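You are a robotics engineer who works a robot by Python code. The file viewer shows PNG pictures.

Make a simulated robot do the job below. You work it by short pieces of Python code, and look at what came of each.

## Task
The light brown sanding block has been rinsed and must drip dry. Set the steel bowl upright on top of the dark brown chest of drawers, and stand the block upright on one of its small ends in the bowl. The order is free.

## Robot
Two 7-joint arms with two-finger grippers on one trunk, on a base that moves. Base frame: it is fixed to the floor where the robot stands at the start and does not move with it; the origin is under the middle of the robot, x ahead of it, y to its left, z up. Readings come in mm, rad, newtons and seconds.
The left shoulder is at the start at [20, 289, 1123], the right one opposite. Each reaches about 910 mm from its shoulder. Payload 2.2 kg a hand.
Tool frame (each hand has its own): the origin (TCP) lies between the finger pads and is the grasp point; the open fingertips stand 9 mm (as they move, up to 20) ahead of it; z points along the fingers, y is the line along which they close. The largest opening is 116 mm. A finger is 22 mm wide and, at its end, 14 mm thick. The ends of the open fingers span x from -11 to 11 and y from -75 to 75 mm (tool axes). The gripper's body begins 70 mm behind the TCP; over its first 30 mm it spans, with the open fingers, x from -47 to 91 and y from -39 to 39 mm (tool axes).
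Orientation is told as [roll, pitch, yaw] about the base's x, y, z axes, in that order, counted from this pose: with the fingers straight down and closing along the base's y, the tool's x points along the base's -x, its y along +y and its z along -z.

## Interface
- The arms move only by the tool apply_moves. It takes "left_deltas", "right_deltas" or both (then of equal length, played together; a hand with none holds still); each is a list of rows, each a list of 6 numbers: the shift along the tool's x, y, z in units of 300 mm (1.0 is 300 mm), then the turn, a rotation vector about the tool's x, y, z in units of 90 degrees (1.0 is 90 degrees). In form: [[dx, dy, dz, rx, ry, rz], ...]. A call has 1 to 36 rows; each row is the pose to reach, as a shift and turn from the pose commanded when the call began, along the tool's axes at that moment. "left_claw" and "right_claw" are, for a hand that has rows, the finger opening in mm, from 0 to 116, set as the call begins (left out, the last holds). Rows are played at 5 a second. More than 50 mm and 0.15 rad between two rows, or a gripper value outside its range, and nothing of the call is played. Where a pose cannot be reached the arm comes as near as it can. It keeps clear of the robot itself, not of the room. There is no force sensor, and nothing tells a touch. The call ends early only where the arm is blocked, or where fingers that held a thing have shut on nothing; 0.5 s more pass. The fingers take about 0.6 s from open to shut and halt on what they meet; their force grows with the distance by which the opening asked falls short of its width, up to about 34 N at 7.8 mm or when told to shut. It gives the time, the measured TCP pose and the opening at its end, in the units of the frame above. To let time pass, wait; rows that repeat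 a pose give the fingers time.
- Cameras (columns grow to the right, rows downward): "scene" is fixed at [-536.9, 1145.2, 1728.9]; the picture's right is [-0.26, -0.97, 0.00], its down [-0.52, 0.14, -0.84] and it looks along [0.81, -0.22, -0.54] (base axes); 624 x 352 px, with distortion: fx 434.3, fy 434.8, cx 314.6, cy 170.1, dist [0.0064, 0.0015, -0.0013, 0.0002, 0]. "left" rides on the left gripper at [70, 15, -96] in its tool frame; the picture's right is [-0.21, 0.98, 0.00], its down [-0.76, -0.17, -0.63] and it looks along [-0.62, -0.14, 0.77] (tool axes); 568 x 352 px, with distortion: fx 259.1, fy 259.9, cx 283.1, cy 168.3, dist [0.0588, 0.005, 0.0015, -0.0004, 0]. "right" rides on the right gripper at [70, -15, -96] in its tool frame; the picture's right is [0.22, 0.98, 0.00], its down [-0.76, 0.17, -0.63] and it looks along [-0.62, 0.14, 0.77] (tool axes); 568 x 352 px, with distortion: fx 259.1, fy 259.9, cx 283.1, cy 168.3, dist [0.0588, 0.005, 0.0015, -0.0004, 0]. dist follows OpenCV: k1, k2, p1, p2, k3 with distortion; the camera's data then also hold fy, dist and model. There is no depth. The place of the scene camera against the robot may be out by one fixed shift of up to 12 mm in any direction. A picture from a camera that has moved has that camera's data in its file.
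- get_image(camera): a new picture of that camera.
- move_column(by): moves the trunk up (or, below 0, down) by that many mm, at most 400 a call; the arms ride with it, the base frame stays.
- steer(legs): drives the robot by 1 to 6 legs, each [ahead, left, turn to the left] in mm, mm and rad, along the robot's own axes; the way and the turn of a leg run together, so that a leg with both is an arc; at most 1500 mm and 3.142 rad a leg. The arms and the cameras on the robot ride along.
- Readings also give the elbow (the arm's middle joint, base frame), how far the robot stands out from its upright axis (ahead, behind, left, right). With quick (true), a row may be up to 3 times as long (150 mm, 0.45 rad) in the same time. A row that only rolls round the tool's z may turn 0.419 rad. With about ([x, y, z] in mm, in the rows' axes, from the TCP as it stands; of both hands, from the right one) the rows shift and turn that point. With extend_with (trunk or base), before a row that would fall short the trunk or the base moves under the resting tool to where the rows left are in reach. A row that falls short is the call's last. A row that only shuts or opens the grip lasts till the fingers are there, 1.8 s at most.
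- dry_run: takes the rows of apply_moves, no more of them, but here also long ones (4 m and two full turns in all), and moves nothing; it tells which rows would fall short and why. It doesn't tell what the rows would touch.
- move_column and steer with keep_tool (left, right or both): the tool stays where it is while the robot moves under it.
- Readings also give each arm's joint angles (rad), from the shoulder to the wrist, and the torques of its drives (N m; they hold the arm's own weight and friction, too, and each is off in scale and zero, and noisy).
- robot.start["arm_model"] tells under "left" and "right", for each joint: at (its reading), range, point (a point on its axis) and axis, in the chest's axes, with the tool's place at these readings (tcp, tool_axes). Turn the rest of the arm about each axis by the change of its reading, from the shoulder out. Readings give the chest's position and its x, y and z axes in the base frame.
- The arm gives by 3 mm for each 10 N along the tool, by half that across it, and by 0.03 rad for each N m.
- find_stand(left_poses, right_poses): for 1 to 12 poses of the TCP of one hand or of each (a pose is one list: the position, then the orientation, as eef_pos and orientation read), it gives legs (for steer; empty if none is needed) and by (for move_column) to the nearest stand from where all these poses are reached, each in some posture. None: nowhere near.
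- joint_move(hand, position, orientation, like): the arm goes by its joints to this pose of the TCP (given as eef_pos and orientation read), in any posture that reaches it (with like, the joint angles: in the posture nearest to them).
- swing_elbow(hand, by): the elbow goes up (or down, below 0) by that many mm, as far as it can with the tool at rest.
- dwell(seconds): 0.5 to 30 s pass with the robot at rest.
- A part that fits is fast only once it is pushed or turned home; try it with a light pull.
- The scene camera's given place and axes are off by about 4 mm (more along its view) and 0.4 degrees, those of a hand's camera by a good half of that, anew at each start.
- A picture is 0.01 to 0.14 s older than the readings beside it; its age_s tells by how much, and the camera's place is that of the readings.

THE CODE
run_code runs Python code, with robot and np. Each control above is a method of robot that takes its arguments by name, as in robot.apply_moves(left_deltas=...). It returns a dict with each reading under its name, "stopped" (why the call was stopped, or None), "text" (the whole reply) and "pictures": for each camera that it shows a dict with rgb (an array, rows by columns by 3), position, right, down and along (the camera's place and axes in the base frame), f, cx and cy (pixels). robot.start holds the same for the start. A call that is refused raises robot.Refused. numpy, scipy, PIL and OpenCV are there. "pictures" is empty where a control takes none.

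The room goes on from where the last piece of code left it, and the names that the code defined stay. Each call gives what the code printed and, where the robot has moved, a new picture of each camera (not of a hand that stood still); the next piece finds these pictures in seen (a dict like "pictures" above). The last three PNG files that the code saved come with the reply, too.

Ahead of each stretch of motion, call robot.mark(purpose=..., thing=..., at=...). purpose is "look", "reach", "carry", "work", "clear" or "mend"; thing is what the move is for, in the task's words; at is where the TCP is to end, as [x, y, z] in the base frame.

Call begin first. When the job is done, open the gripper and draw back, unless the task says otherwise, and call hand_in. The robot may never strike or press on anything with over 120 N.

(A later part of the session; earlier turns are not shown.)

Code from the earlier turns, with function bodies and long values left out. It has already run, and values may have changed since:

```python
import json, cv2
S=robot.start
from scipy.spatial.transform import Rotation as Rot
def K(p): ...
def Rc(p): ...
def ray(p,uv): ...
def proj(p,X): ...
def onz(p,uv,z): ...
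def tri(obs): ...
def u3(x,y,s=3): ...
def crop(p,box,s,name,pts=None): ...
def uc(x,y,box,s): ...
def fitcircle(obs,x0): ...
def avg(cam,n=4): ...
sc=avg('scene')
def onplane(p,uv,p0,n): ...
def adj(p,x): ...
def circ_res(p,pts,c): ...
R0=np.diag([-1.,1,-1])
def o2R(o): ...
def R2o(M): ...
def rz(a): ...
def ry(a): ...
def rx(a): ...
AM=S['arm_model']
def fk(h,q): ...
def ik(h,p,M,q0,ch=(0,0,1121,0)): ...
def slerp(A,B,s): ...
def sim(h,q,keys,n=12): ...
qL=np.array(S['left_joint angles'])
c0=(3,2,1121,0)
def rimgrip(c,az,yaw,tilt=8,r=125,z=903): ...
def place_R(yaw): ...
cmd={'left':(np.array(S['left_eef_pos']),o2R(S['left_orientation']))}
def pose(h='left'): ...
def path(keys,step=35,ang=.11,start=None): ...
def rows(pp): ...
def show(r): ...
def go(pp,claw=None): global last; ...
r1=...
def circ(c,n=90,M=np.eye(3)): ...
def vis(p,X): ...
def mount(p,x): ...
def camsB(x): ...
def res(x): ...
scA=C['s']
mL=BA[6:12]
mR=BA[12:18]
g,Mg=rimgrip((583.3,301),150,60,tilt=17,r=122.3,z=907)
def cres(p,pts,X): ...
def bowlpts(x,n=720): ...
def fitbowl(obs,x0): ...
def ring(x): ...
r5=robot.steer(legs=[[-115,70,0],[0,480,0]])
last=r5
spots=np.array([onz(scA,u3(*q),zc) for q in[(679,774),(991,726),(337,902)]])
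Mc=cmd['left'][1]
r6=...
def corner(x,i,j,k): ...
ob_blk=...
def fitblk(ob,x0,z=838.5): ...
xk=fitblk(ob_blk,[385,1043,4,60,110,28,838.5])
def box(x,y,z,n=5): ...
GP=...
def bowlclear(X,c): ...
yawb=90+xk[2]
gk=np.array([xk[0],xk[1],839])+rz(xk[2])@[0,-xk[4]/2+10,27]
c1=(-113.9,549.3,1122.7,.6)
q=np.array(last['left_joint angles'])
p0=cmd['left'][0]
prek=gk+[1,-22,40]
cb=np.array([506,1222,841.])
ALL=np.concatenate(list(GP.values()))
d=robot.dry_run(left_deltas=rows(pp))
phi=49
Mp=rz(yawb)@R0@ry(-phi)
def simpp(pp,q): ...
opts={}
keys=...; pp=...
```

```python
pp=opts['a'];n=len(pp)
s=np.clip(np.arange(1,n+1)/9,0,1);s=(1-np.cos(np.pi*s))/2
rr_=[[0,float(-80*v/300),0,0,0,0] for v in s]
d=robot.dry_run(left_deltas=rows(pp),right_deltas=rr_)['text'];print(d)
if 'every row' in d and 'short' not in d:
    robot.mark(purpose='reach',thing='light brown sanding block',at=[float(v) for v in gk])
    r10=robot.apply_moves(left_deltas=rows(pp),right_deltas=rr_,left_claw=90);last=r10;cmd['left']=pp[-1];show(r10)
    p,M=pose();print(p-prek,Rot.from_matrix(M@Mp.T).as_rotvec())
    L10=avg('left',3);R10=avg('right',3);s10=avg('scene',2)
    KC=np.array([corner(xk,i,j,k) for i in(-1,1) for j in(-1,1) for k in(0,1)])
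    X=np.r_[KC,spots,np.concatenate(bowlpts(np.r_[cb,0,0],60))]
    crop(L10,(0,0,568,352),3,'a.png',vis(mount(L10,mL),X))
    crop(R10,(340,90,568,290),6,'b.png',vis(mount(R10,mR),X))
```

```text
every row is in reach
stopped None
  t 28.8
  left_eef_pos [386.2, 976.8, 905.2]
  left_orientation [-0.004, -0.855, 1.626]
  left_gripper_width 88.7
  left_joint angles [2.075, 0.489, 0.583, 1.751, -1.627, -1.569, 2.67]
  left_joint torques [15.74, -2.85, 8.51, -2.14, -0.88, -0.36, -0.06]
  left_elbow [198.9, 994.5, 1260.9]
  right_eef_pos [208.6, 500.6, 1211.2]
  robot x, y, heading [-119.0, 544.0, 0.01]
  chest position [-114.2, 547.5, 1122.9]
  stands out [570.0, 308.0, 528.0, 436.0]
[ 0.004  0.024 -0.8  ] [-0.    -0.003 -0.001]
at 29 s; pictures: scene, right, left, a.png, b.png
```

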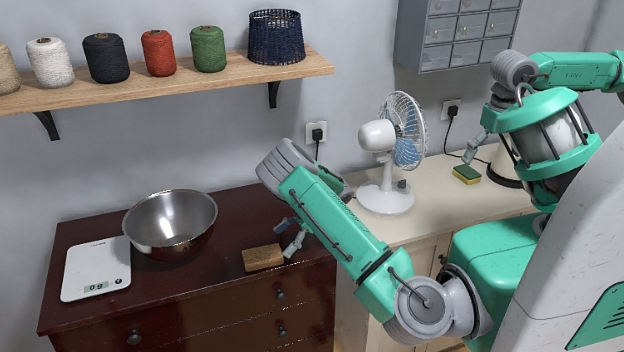

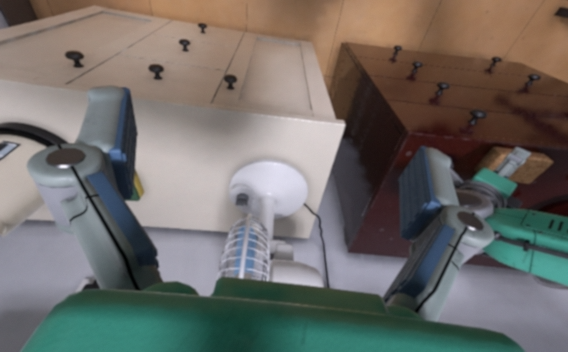

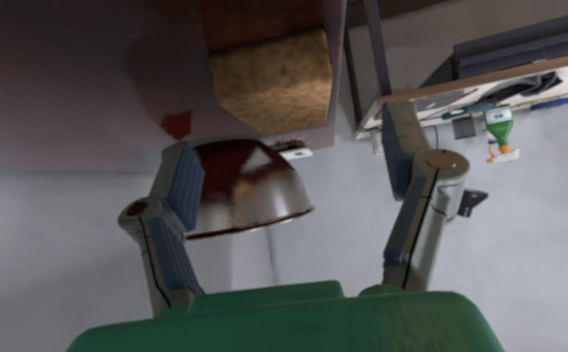

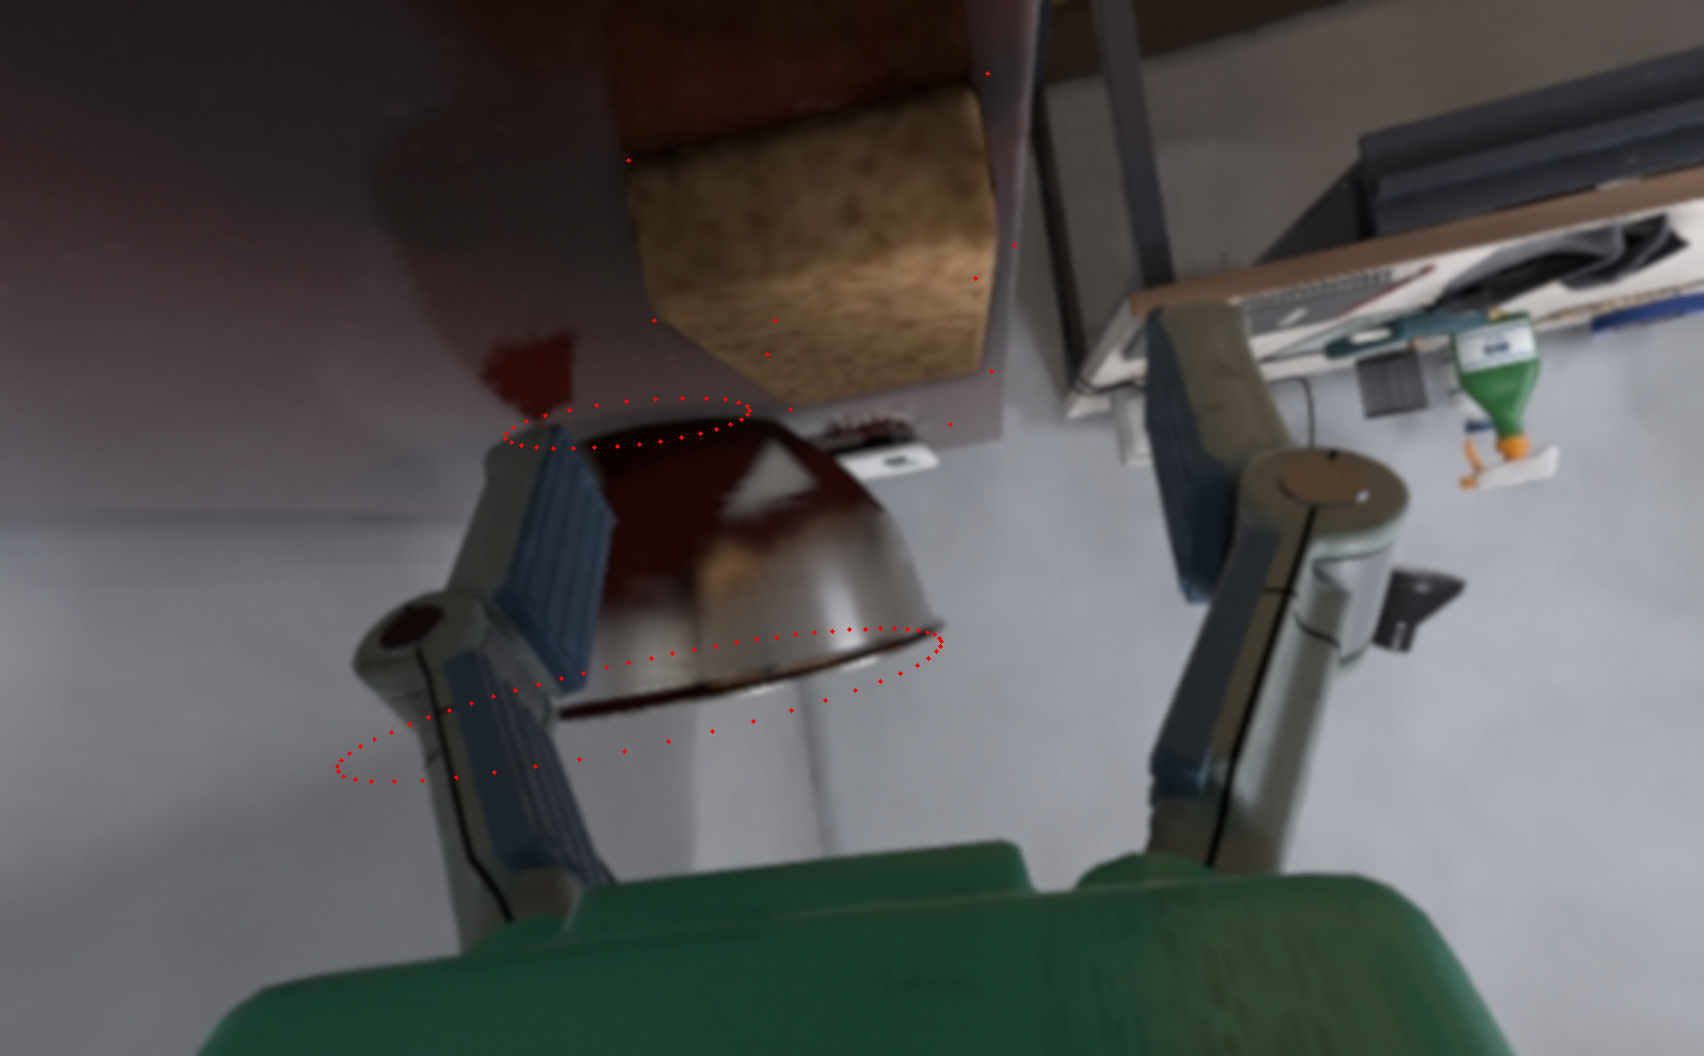

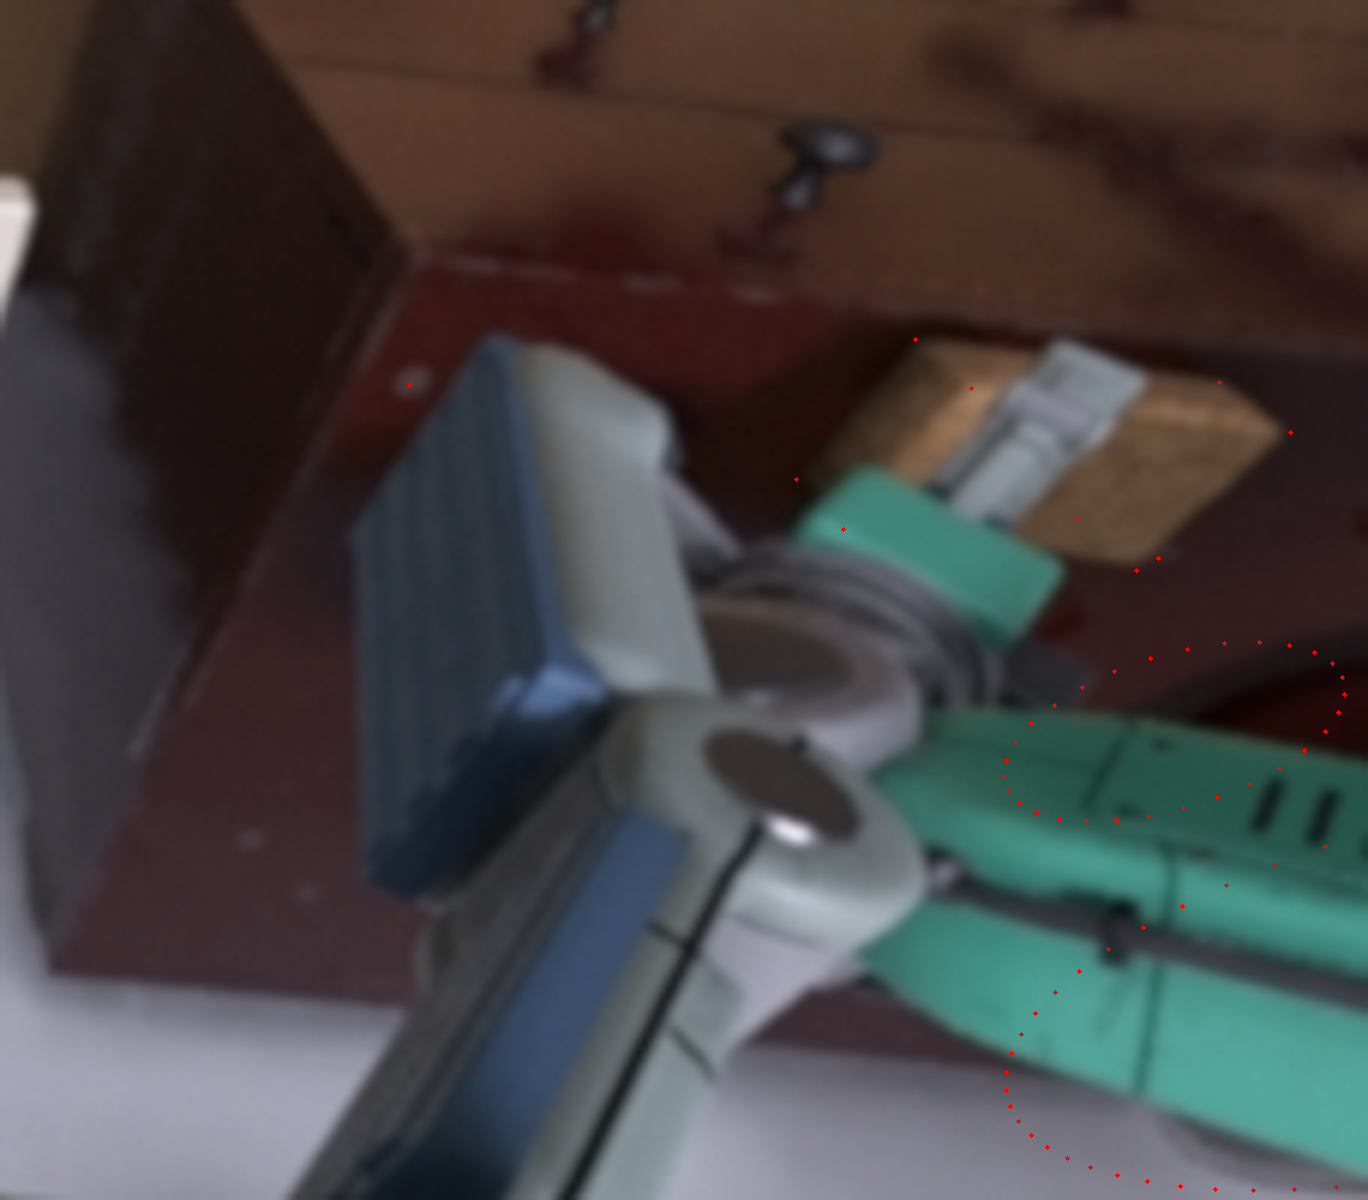

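```python
crop(s10,(110,175,230,275),10,'a.png',vis(scA,np.concatenate(bowlpts(np.r_[cb,0,0],40))))
q_=dict(L10);q_['rgb']=(255*(L10['rgb']/255.)**.6).astype(np.uint8)
crop(q_,(180,15,360,250),5,'b.png')
```

```text
at 29 s; pictures: a.png, b.png
```

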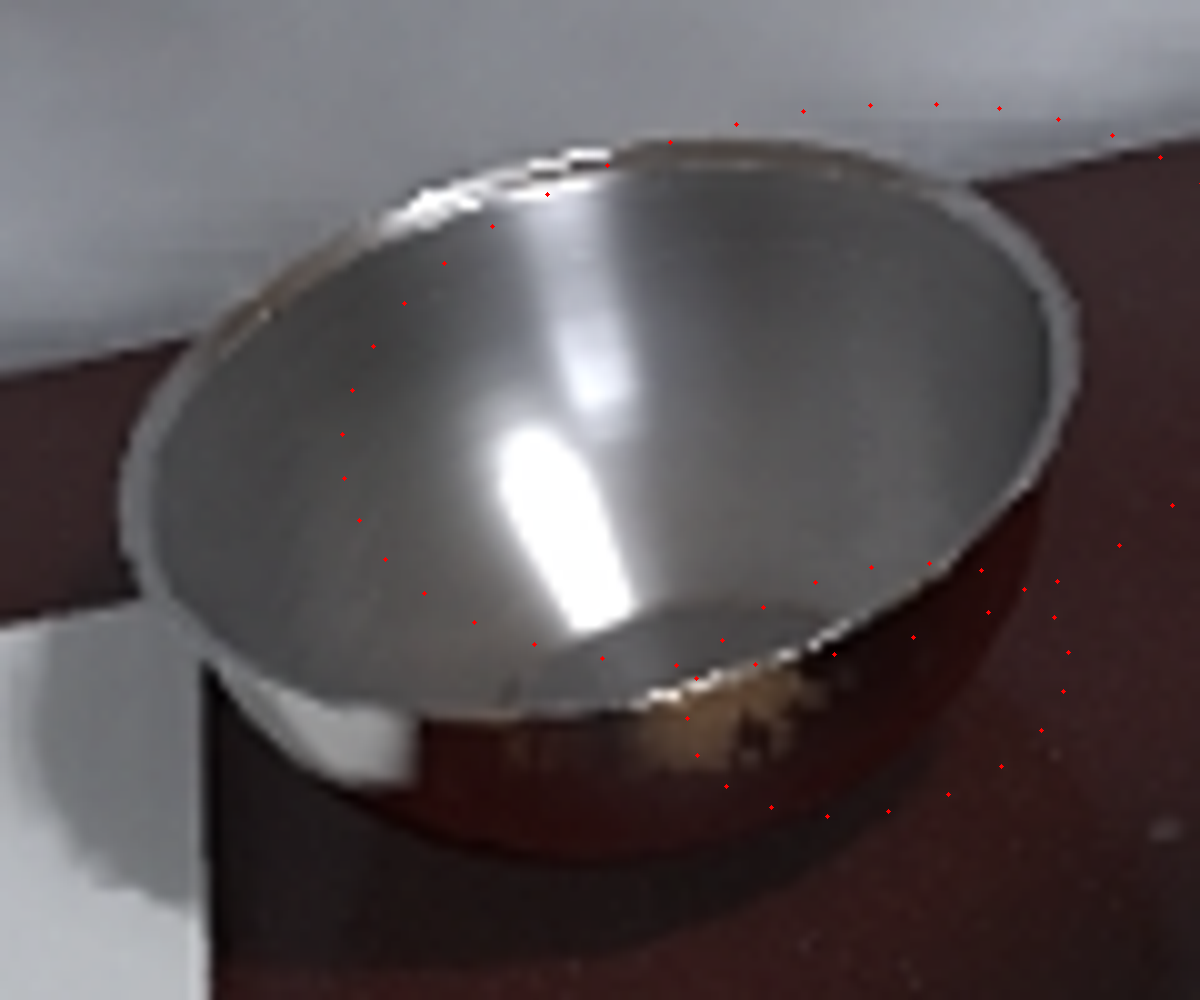

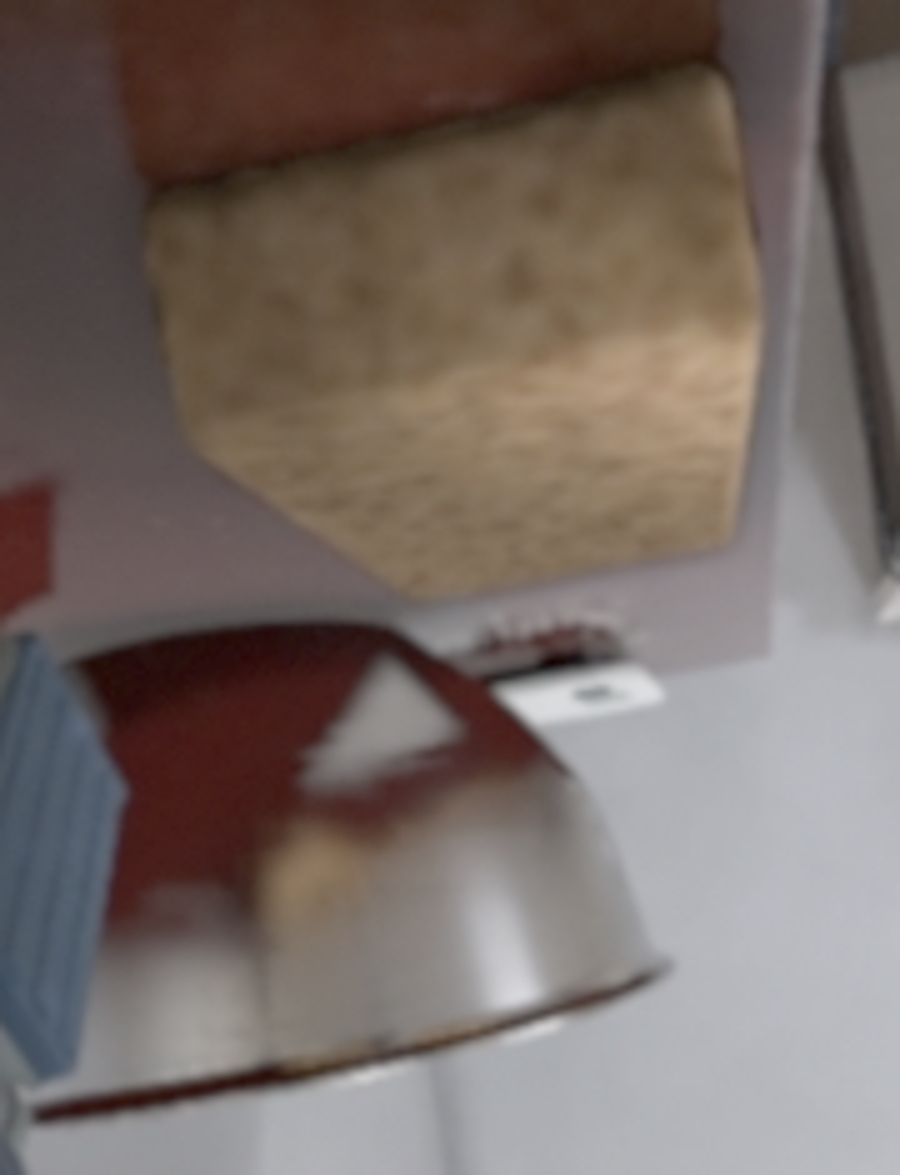

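```python
b_=(110,175)
rim_s10=[uc(x,y,b_,10) for x,y in[(120,500),(150,405),(220,322),(340,238),(480,178),(620,146),(750,138),(880,155),(980,192),(1050,260),(1081,350),(1055,455),(985,535),(880,612),(740,678),(600,714),(450,722),(300,700),(200,655),(140,585)]]
bot_s10=[uc(x,y,b_,10) for x,y in[(520,680),(570,640),(640,612),(720,598),(800,604)]]
l_=(180,15)
rim_l10=[uc(x,y,l_,5) for x,y in[(40,1124),(200,1102),(380,1078),(530,1035),(630,993),(675,964)]]
L10A=mount(L10,mL)
xb10=fitbowl([(scA,rim_s10,bot_s10),(L10A,rim_l10,[])],[505,1280,841,0,0])
fitbowl([(scA,rim_s10,bot_s10)],[505,1280,841,0,0])
dd=np.abs(s10['rgb'].astype(int)-sc['rgb'].astype(int)).clip(0,80)*3
q_=dict(sc);q_['rgb']=dd.astype(np.uint8);crop(q_,(0,0,624,352),2,'a.png')
ob2=ob_blk+[(L10A,uc(*uv,l_,5),c) for uv,c in[((138,188),(1,-1,0)),((728,52),(-1,-1,0)),((765,320),(-1,-1,1)),((185,438),(1,-1,1)),((415,604),(1,1,1)),((738,545),(-1,1,1))]]
xk2=fitblk(ob2,xk)
xk3=fitblk(ob2[-6:],xk)
```

```text
bowl floor centre [ 502.7 1279.5  840.2] tilt deg [ 0.1 -0.5] rms 0.62
bowl floor centre [ 502.2 1278.7  841.2] tilt deg [-0.1 -0.9] rms 0.33
[ 384.089 1044.106    2.877   62.441  110.955   27.476  839.27 ] [-0.6 -0.1 -0.3 -0.1  0.4  1.1 -0.3  0.2 -0.6  0.3  0.   0.4 -1.   0.6 -0.6  0.5  0.1 -0.2 -1.8  0.8 -1.6  1.5  2.2  0.9  0.8  0.4 -0.3 -0.5  1.
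  0.2 -0.4  1.3 -0.5 -0.7  0.  -1.2  0.8]
[ 384.289 1048.895    2.687   63.009  117.666   27.437  838.5  ] [ 0.7  0.3 -0.5 -0.3  0.7 -0.3 -0.6  0.6  0.3 -0.2 -0.7 -0.3 -0. ]
at 29 s; pictures: a.png
```

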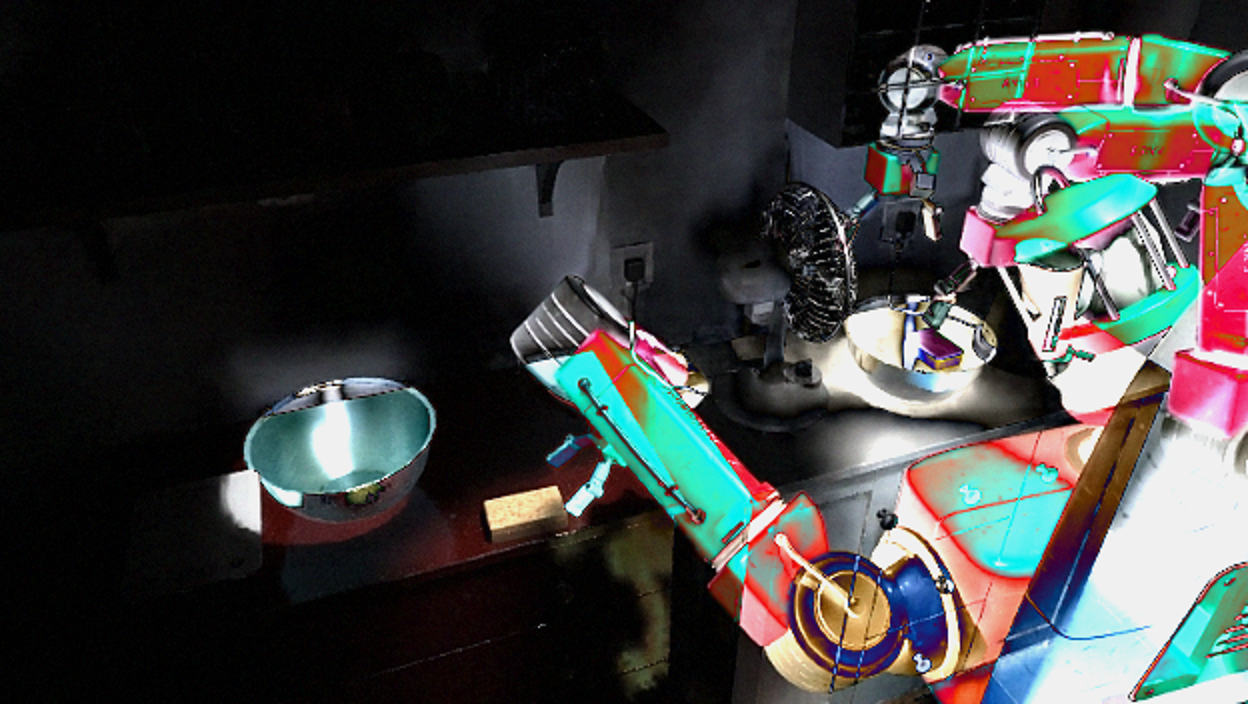

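```python
cb=np.array([502.5,1279,841.]);xk=np.array([384.2,1044.8,2.8,62.6,110.5,27.5,838.7])
yawb=90+xk[2];Mp=rz(yawb)@R0@ry(-phi);gk=np.array([xk[0],xk[1],xk[6]])+rz(xk[2])@[0,-xk[4]/2+10,26.5];print(gk)
rg=np.array(AM['left']['range'])
def simq(pp,q,pr=True):
    Q=[]
    for p,M in pp:
        q,e,pts=ik('left',p,M,q,np.array(c1));Q.append(q)
    Q=np.array(Q)
    if pr: print(' n',len(pp),'margin',np.minimum(Q-rg[:,0],rg[:,1]-Q).min(0).round(2),'maxstep',np.abs(np.diff(Q,axis=0)).max().round(2),'end',q.round(2),'elbow',pts[3].round(),'min|q6|',np.abs(Q[:,5]).min().round(2))
    return q
q=np.array(last['left_joint angles'])
ppg=path([(gk,Mp)],step=14);qg=simq(ppg,q)
for yl in(150,165,180):
    Ml=rz(yl)@R0@ry(90-phi);pl=np.array([496,1279,941])
    keys=[(gk+[0,0,60],slerp(Mp,Ml,.04)),((400,1070,1040),slerp(Mp,Ml,.5)),((450,1200,1095),slerp(Mp,Ml,.9)),(pl+[0,0,90],Ml),(pl,Ml)]
    print(yl);simq(path(keys,start=(gk,Mp)),qg)
```

```text
[386.41  999.604 865.2  ]
 n 4 margin [0.92 0.89 1.99 0.79 1.18 0.46 0.33] maxstep 0.02 end [ 1.99  0.5   0.54  1.7  -1.68 -1.49  2.67] elbow [ 207.  999. 1236.] min|q6| 1.49
150
 n 25 margin [0.62 0.94 1.31 0.21 1.18 0.41 0.35] maxstep 0.3 end [ 1.58  0.96  1.25  0.33 -0.58 -1.25  1.82] elbow [ 130. 1120. 1119.] min|q6| 1.25
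165
 n 26 margin [0.62 0.94 1.44 0.76 1.18 0.37 0.24] maxstep 0.17 end [ 1.74  1.16  1.13  0.82 -0.78 -0.89  2.26] elbow [  68. 1160. 1142.] min|q6| 0.89
180
 n 28 margin [0.26 0.93 1.76 0.76 1.18 0.4  0.02] maxstep 0.25 end [ 2.06  1.15  0.65  1.04 -0.83 -0.61  2.66] elbow [  54. 1162. 1181.] min|q6| 0.61
at 29 s; pictures: none, as the robot has not moved
```

```python
d=robot.dry_run(left_deltas=rows(ppg))['text'];print(d)
assert 'every row' in d
robot.mark(purpose='reach',thing='light brown sanding block',at=[float(v) for v in gk])
go(ppg)
L11=avg('left',3);G11=pose()
r12=go([cmd['left']],claw=0)
L12=avg('left',3);G12=pose()
def gam(p,g=.6):
    q_=dict(p);q_['rgb']=(255*(p['rgb']/255.)**g).astype(np.uint8);return q_
KC=np.array([corner(xk,i,j,k) for i in(-1,1) for j in(-1,1) for k in(0,1)])
crop(gam(L11),(0,0,568,352),3,'a.png',vis(mount(L11,mL),KC))
crop(gam(L12),(0,0,568,352),3,'b.png',vis(mount(L12,mL),KC))
```

```text
every row is in reach
stopped None
  t 30.2
  left_eef_pos [385.3, 1001.2, 862.3]
  left_orientation [-0.003, -0.859, 1.627]
  left_gripper_width 88.7
  left_joint angles [2.0, 0.51, 0.548, 1.716, -1.691, -1.51, 2.686]
  left_joint torques [16.35, -3.21, 8.42, -1.66, -0.71, -0.29, -0.02]
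  left_elbow [204.7, 1002.0, 1233.5]
  right_eef_pos [208.3, 500.6, 1211.1]
  robot x, y, heading [-119.0, 544.0, 0.01]
  chest position [-114.3, 547.6, 1123.4]
  stands out [571.0, 308.0, 536.0, 436.0]
  err [-1.1  1.6 -2.9] [ 0.004 -0.002  0.005]
stopped None
  t 31.5
  left_eef_pos [385.8, 1001.1, 862.4]
  left_orientation [0.003, -0.853, 1.617]
  left_gripper_width 58.8
  left_joint angles [2.002, 0.51, 0.546, 1.716, -1.691, -1.506, 2.679]
  left_joint torques [15.58, -3.23, 8.62, -1.61, -0.8, -0.31, -0.06]
  left_elbow [203.3, 1002.7, 1234.1]
  right_eef_pos [208.4, 500.5, 1211.1]
  robot x, y, heading [-119.0, 544.0, 0.01]
  chest position [-114.2, 547.6, 1123.4]
  stands out [568.0, 308.0, 535.0, 436.0]
  err [-0.6  1.5 -2.8] [-0.002  0.002 -0.   ]
at 32 s; pictures: scene, left, a.png, b.png
```

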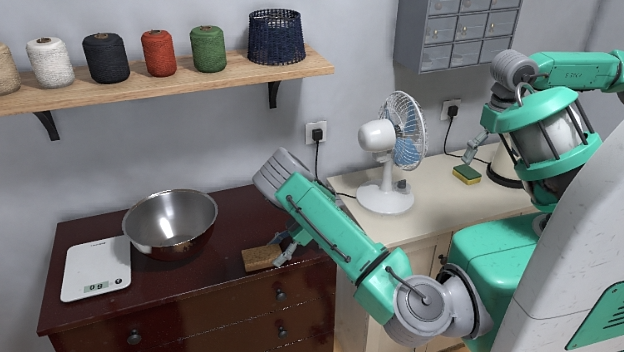

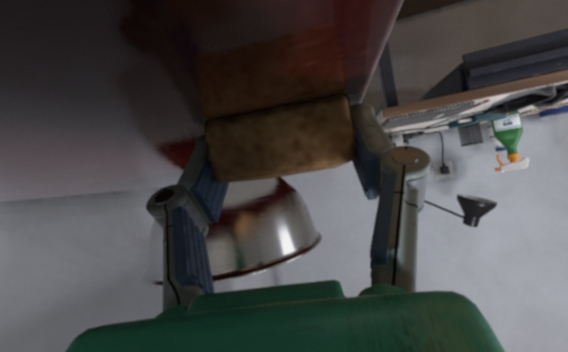

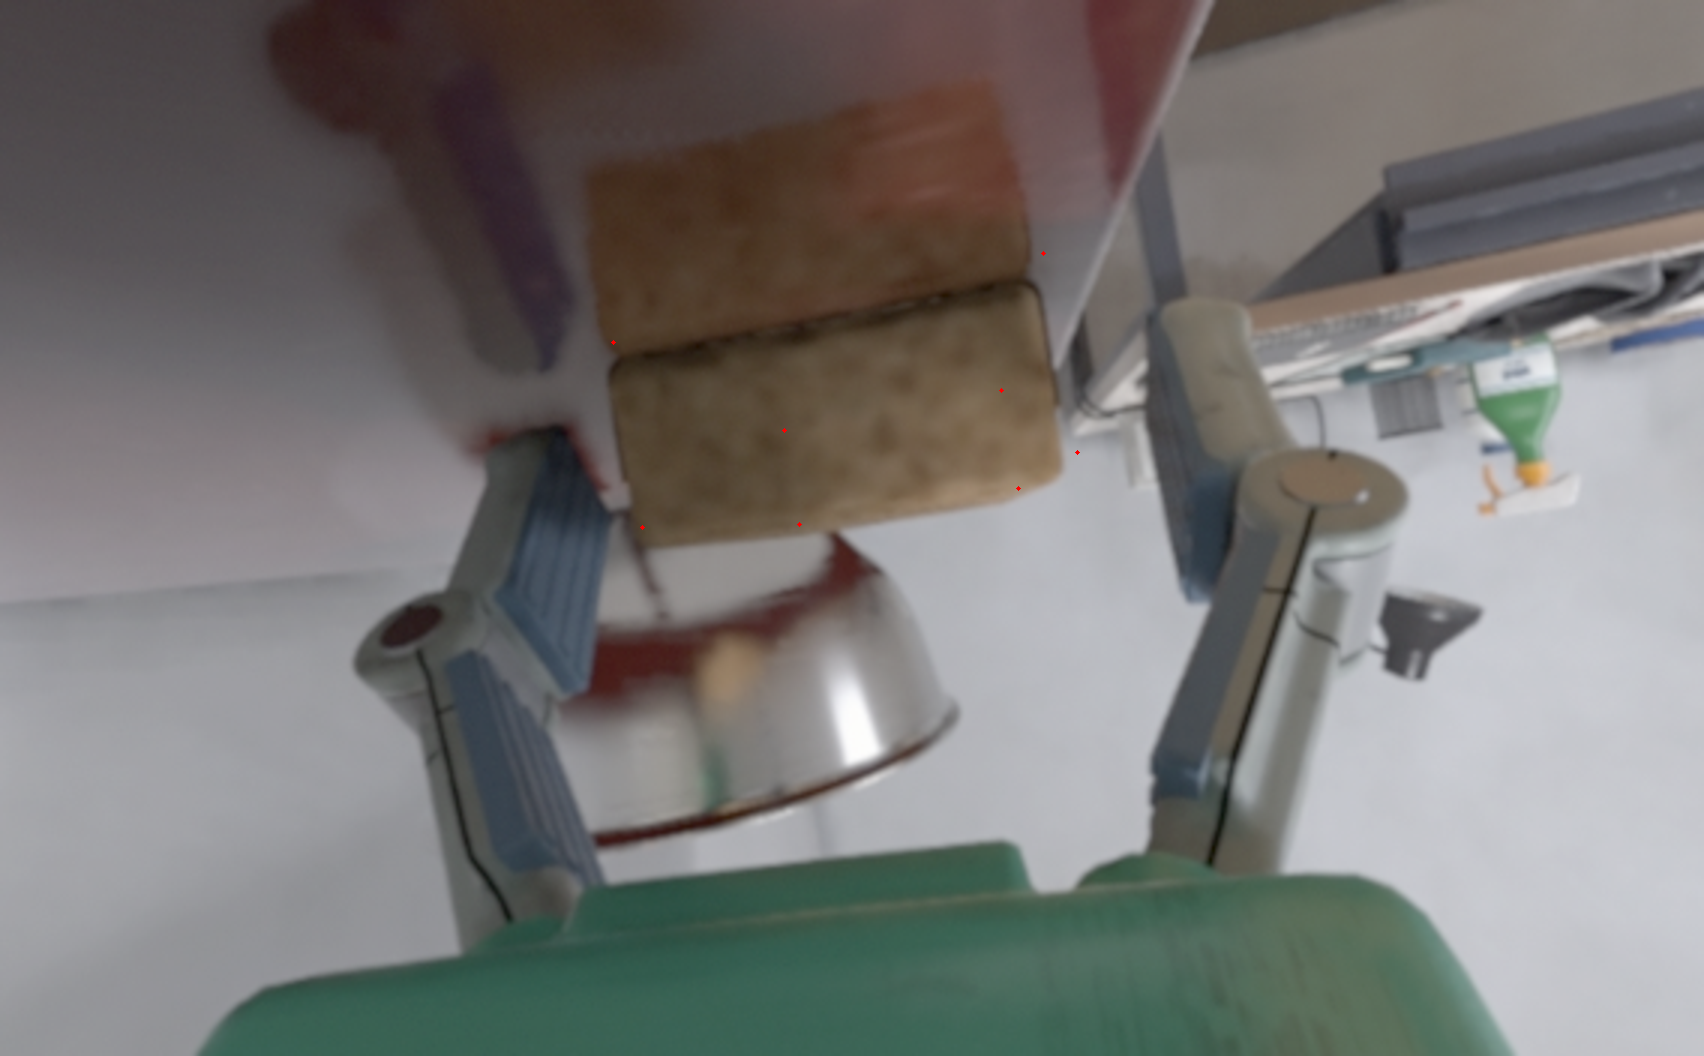

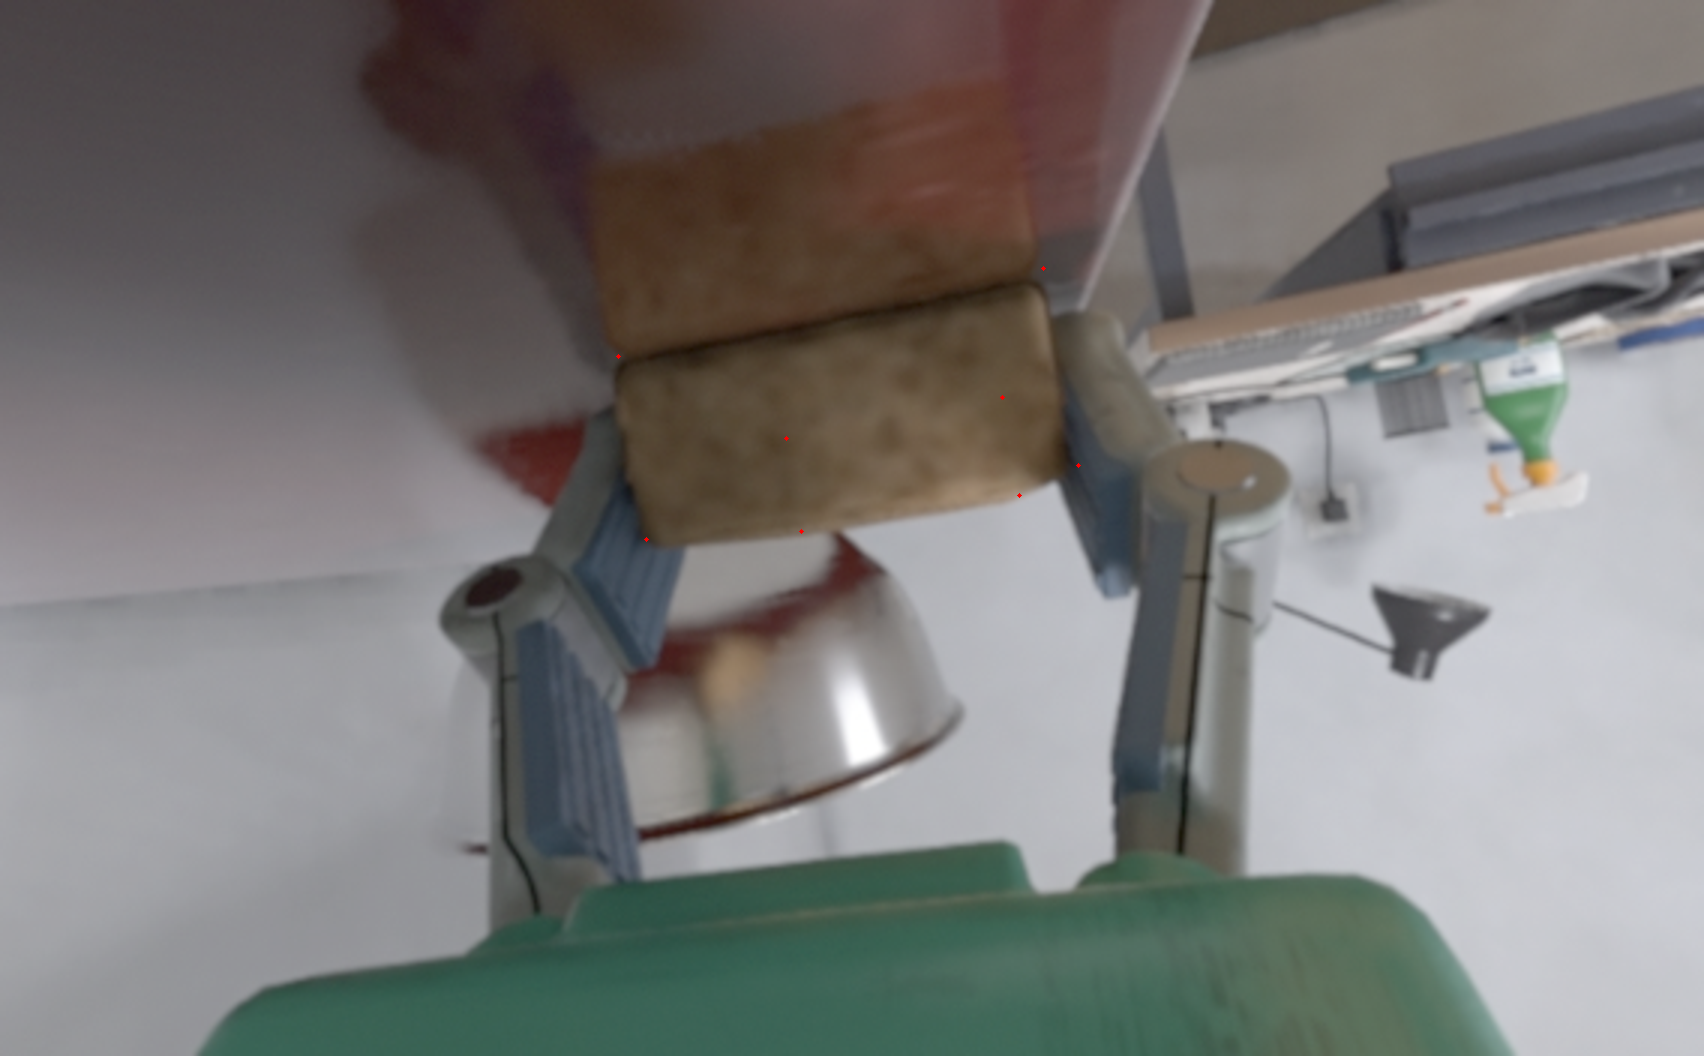

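```python
pg,Mgk=G12
Kb=rz(xk[2]);BT=Mgk.T@Kb   # block axes in the tool
bc=Mgk.T@(np.array([xk[0]-.4,xk[1]-1,xk[6]+xk[5]/2+1])-pg)  # block centre in the tool
BP=bc+box((-31,31),(-55,55),(-14,14),7)@BT.T
foot=bc+55*BT[:,1]
Ml=rz(165)@R0@ry(90-phi);ax=Ml@BT[:,1];v=np.cross(ax,[0,0,-1]);print('corr',v);Ml=Rot.from_rotvec(v).as_matrix()@Ml
away=Ml[:,2]*[1,1,0];away/=np.linalg.norm(away)
pl=cb+6*away-Ml@foot;print('place TCP',pl,'hand clearance',bowlclear(ALL@Ml.T+pl,cb))
p0=cmd['left'][0]
keys=[(p0+[0,0,55],slerp(Mp,Ml,.03)),((400,1060,1035),slerp(Mp,Ml,.45)),((450,1190,1100),slerp(Mp,Ml,.9)),(pl+[-6,-8,105],Ml),(pl+[0,0,22],Ml)]
ppc=path(keys,step=30,ang=.1);simq(ppc,np.array(last['left_joint angles']))
print('block-bowl',[round(bowlclear(BP@M.T+p,cb)) for p,M in ppc]);print('hand-bowl',[round(bowlclear(ALL@M.T+p,cb)) for p,M in ppc]);print('block z',[round((BP@M.T+p)[:,2].min()) for p,M in ppc])
print('top',max((ALL@M.T+p)[:,2].max() for p,M in ppc),'max x high',max(np.max(np.r_[0,[w[0] for w in ALL@M.T+p if w[2]>1230]]) for p,M in ppc))
print(robot.dry_run(left_deltas=rows(ppc))['text'])
```

```text
corr [-0.    -0.002 -0.   ]
place TCP [ 499.624 1279.664  938.747] hand clearance 21.482637975684128
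 n 29 margin [0.59 0.92 1.47 0.76 1.19 0.39 0.24] maxstep 0.13 end [ 1.79  1.14  1.09  0.79 -0.78 -0.92  2.27] elbow [  71. 1157. 1151.] min|q6| 0.92
block-bowl [97, 91, 85, 79, 74, 69, 64, 60, 56, 51, 45, 40, 34, 27, 22, 23, 26, 29, 31, 32, 34, 42, 61, 72, 70, 64, 53, 40, 22]
hand-bowl [156, 147, 139, 133, 127, 120, 112, 105, 98, 92, 88, 86, 87, 90, 96, 99, 104, 106, 109, 109, 107, 96, 87, 82, 74, 67, 62, 47, 35]
block z [858, 875, 890, 902, 912, 921, 928, 934, 939, 942, 945, 949, 953, 960, 967, 975, 982, 989, 994, 997, 996, 986, 970, 954, 938, 919, 900, 881, 863]
top 1347.640205365251 max x high 479.92985416263576
every row is in reach
at 32 s; pictures: scene
```

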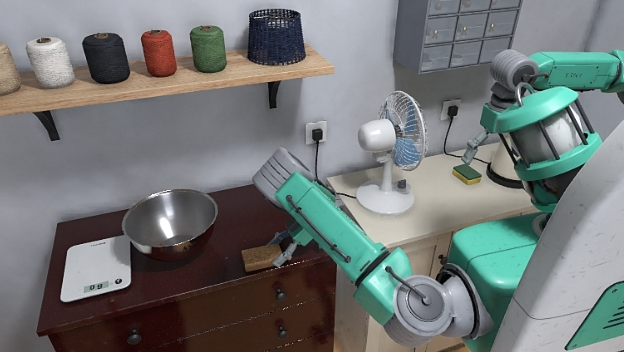

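```python
keys=[(p0+[0,0,55],slerp(Mp,Ml,.03)),((400,1050,1045),slerp(Mp,Ml,.45)),((450,1185,1105),slerp(Mp,Ml,.9)),(pl+[0,0,115],Ml)]
ppc=path(keys,step=30,ang=.1);simq(ppc,np.array(last['left_joint angles']))
print('block-bowl',min(round(bowlclear(BP@M.T+p,cb)) for p,M in ppc))
d=robot.dry_run(left_deltas=rows(ppc))['text'];print(d);assert 'every row' in d
robot.mark(purpose='carry',thing='light brown sanding block',at=[float(v) for v in pl])
r13=go(ppc)
L13=avg('left',3);s13=avg('scene',2);R13=avg('right',3);p,M=pose()
BC=bc+box((-31,31),(-55,55),(-14,14),2)@BT.T
X=np.r_[BC@M.T+p,np.concatenate(bowlpts(np.r_[cb,0,0],60))]
crop(gam(L13),(0,0,568,352),3,'a.png',vis(mount(L13,mL),X))
crop(s13,(90,110,250,280),6,'b.png',vis(scA,X))
crop(R13,(440,180,568,330),7,'c.png',vis(mount(R13,mR),X))
```

```text
n 26 margin [0.58 0.92 1.47 0.71 1.19 0.38 0.21] maxstep 0.11 end [ 1.97  1.11  1.09  0.74 -0.88 -1.08  2.35] elbow [  74. 1151. 1185.] min|q6| 1.08
block-bowl 32
every row is in reach
stopped None
  t 37.9
  left_eef_pos [499.8, 1280.6, 1052.3]
  left_orientation [0.0, 0.723, 2.876]
  left_gripper_width 58.8
  left_joint angles [2.08, 1.108, 0.915, 0.784, -0.787, -1.04, 2.339]
  left_joint torques [13.08, -8.53, 10.79, -1.83, 0.74, 0.86, -0.05]
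  left_elbow [64.5, 1154.5, 1196.2]
  right_eef_pos [208.5, 500.5, 1211.1]
  robot x, y, heading [-119.0, 544.0, 0.01]
  chest position [-114.3, 550.6, 1122.3]
  stands out [658.0, 308.0, 824.0, 436.0]
  err [ 0.2  0.9 -1.4] [-0.002 -0.005 -0.004]
at 38 s; pictures: scene, left, a.png, b.png, c.png
```

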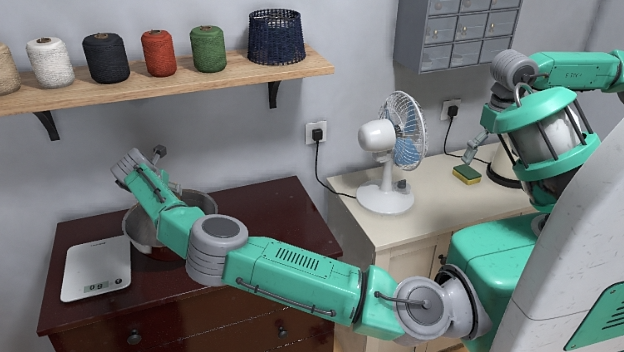

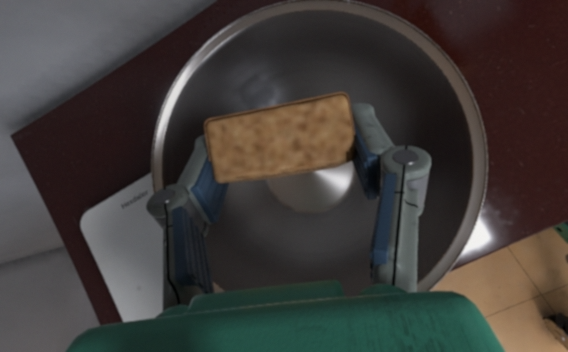

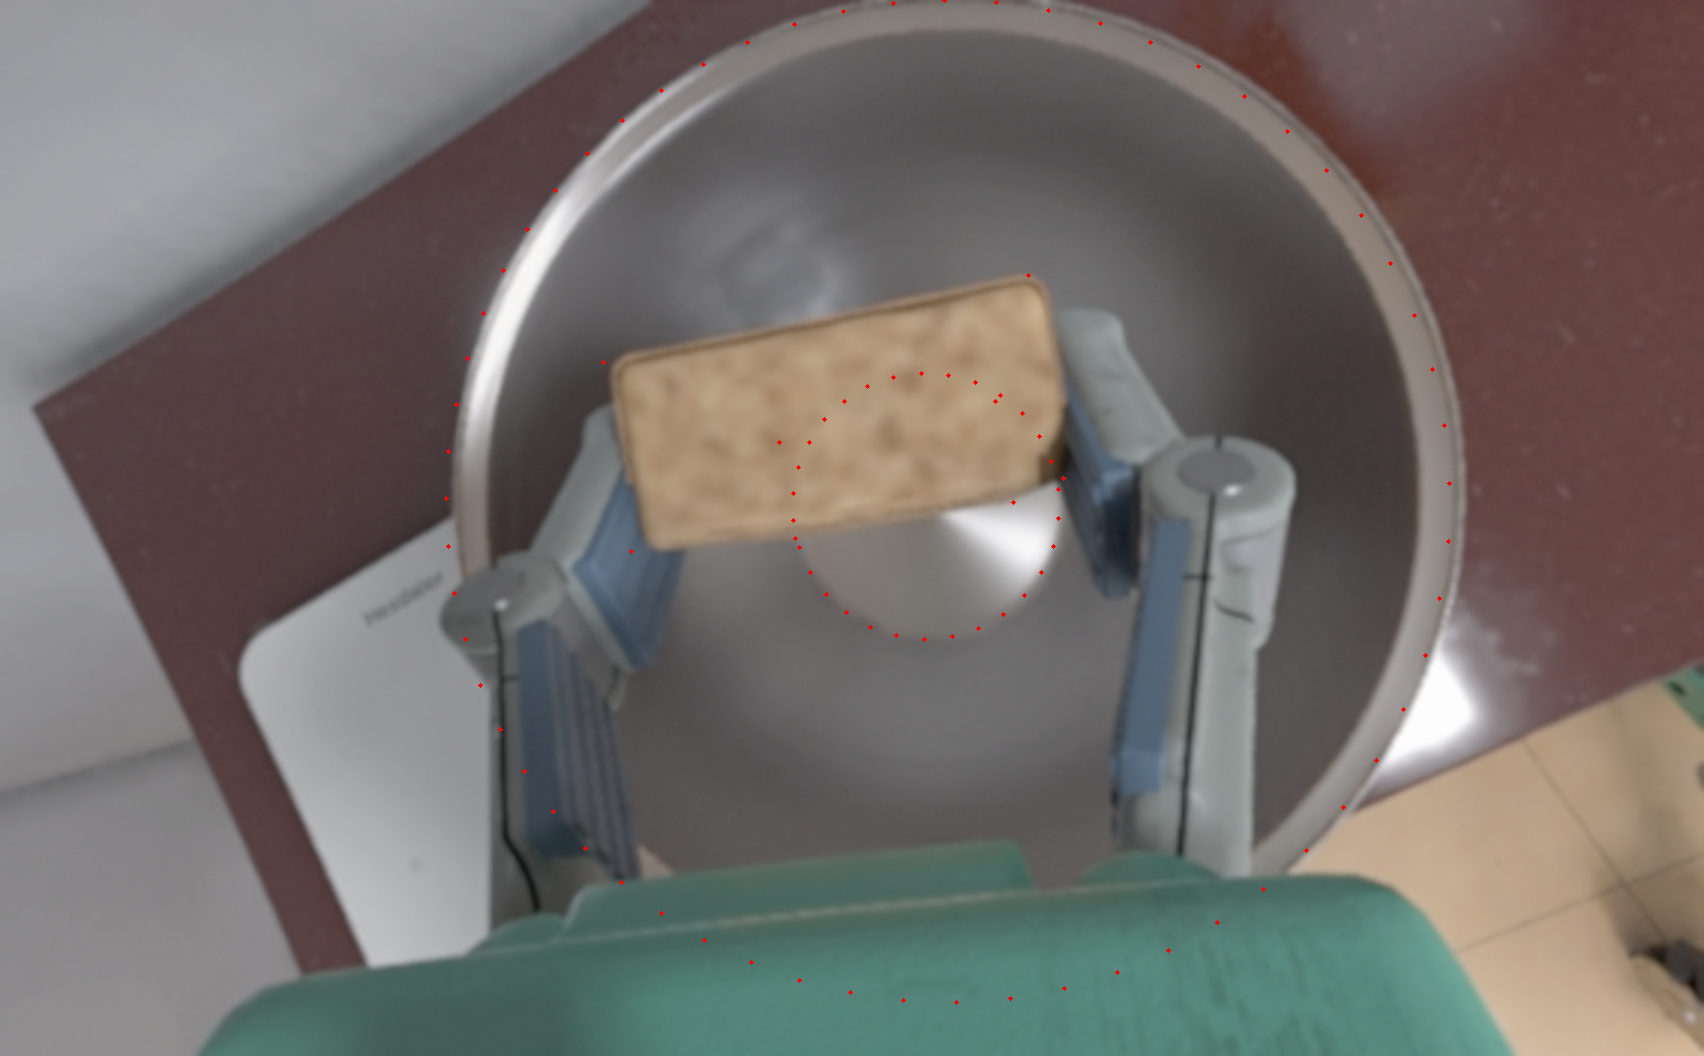

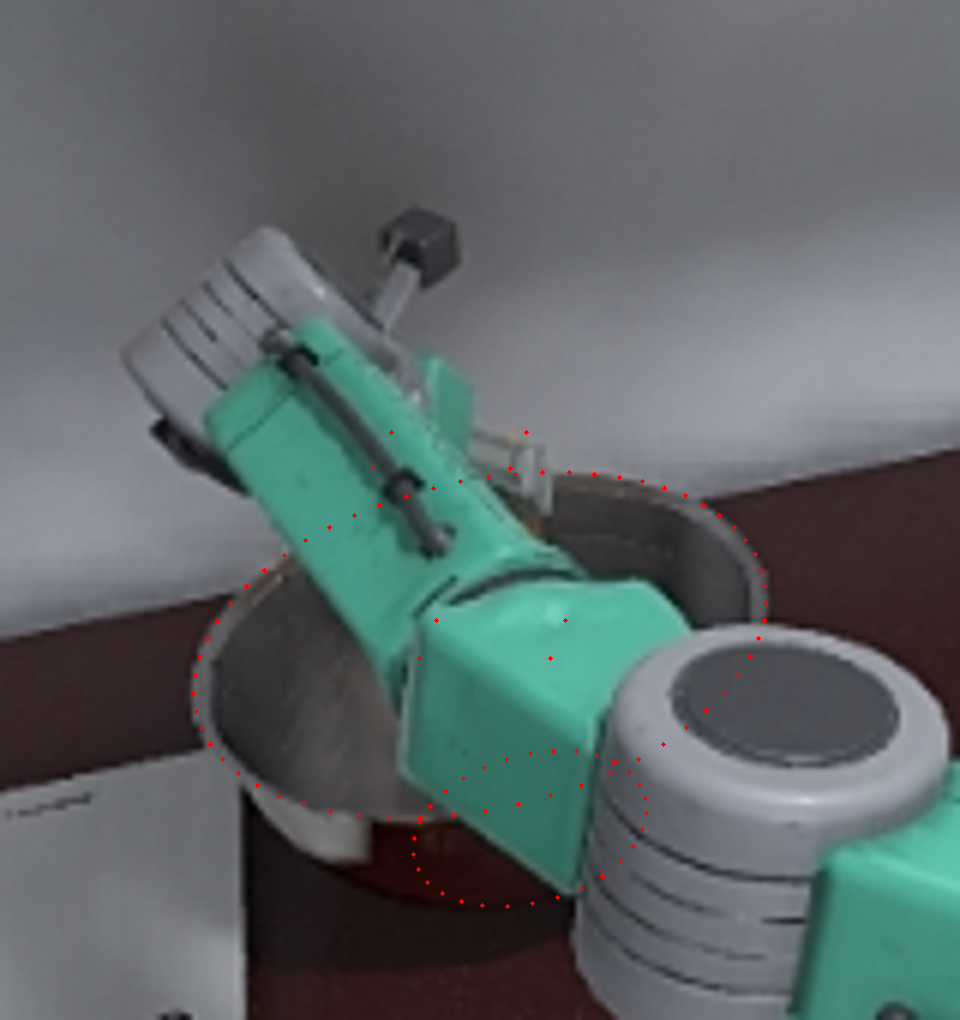

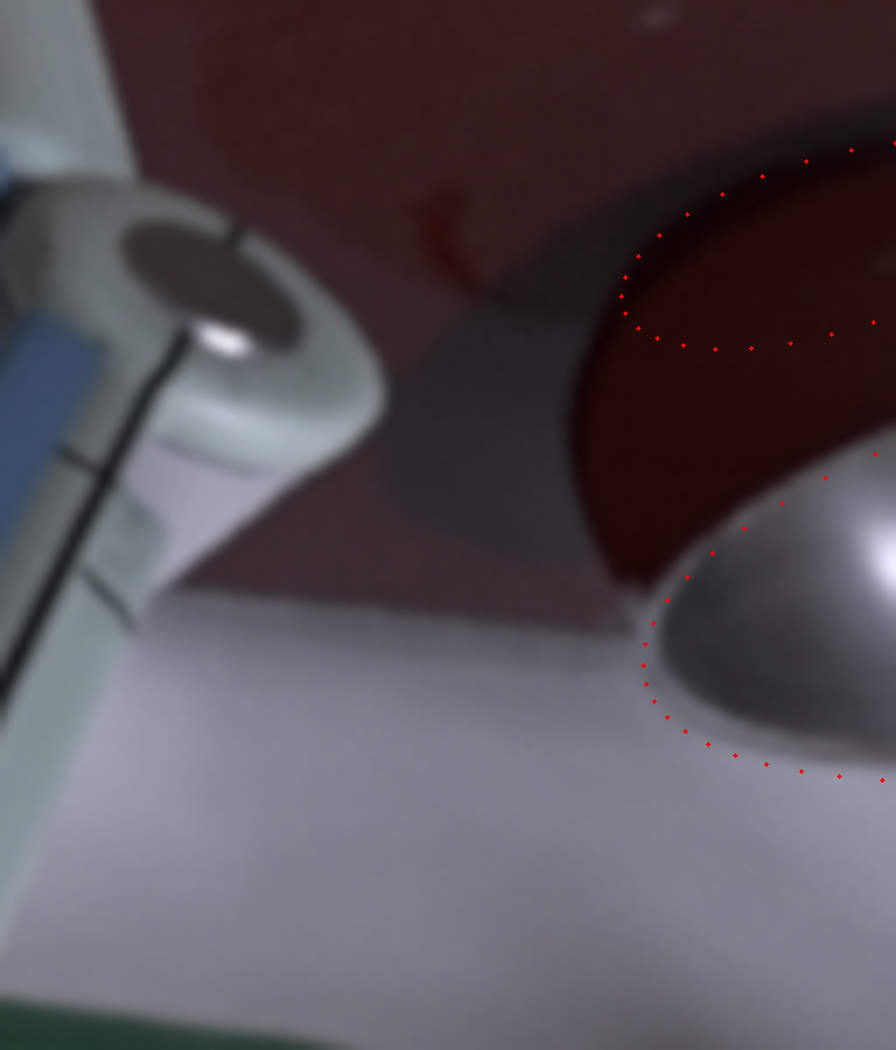

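```python
pl2=pl+[-1,-2,0]
ppd=path([(pl2+[0,0,14],Ml)],step=20)+[(pl2+[0,0,z],Ml) for z in(8,4)]
simq(ppd,np.array(last['left_joint angles']))
d=robot.dry_run(left_deltas=rows(ppd))['text'];print(d);assert 'every row' in d
r14=go(ppd)
L14=avg('left',3);s14=avg('scene',2);p,M=pose()
X=np.r_[BC@M.T+p,np.concatenate(bowlpts(np.r_[cb,0,0],60))]
crop(gam(L14),(0,0,568,352),3,'a.png',vis(mount(L14,mL),X))
crop(gam(s14),(90,140,250,280),6,'b.png',vis(scA,X))
def shift(A,B,box=(225,118,335,160)):
    f=lambda p:cv2.cvtColor(p['rgb'],cv2.COLOR_RGB2GRAY).astype(np.float32)[box[1]:box[3],box[0]:box[2]]
    h=lambda a:a/cv2.GaussianBlur(a,(0,0),6)
    W=np.eye(2,3,dtype=np.float32);c,W=cv2.findTransformECC(h(f(A)),h(f(B)),W,cv2.MOTION_TRANSLATION,(3,100,1e-6),None,1);return round(c,2),W[:,2]
print(shift(L12,L13),shift(L13,L14))
```

```text
n 8 margin [0.94 1.43 1.62 0.72 2.11 0.98 0.69] maxstep 0.04 end [ 1.83  1.13  0.95  0.81 -0.65 -0.86  2.22] elbow [  73. 1156. 1154.] min|q6| 0.86
every row is in reach
stopped None
  t 40.0
  left_eef_pos [499.0, 1277.9, 941.5]
  left_orientation [0.0, 0.719, 2.878]
  left_gripper_width 58.8
  left_joint angles [1.857, 1.154, 0.956, 0.852, -0.696, -0.85, 2.243]
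  left_joint torques [13.18, -5.3, 11.22, -2.16, 0.58, 0.92, -0.02]
  left_elbow [65.6, 1159.8, 1153.3]
  right_eef_pos [208.4, 500.6, 1211.1]
  robot x, y, heading [-119.0, 544.0, 0.01]
  chest position [-114.0, 550.0, 1121.6]
  stands out [657.0, 308.0, 822.0, 436.0]
  err [ 0.4  0.2 -1.2] [-0.001 -0.001 -0.002]
(0.71, array([ 0.   , -0.327], dtype=float32)) (0.99, array([-0.014, -0.026], dtype=float32))
at 40 s; pictures: scene, left, a.png, b.png
```

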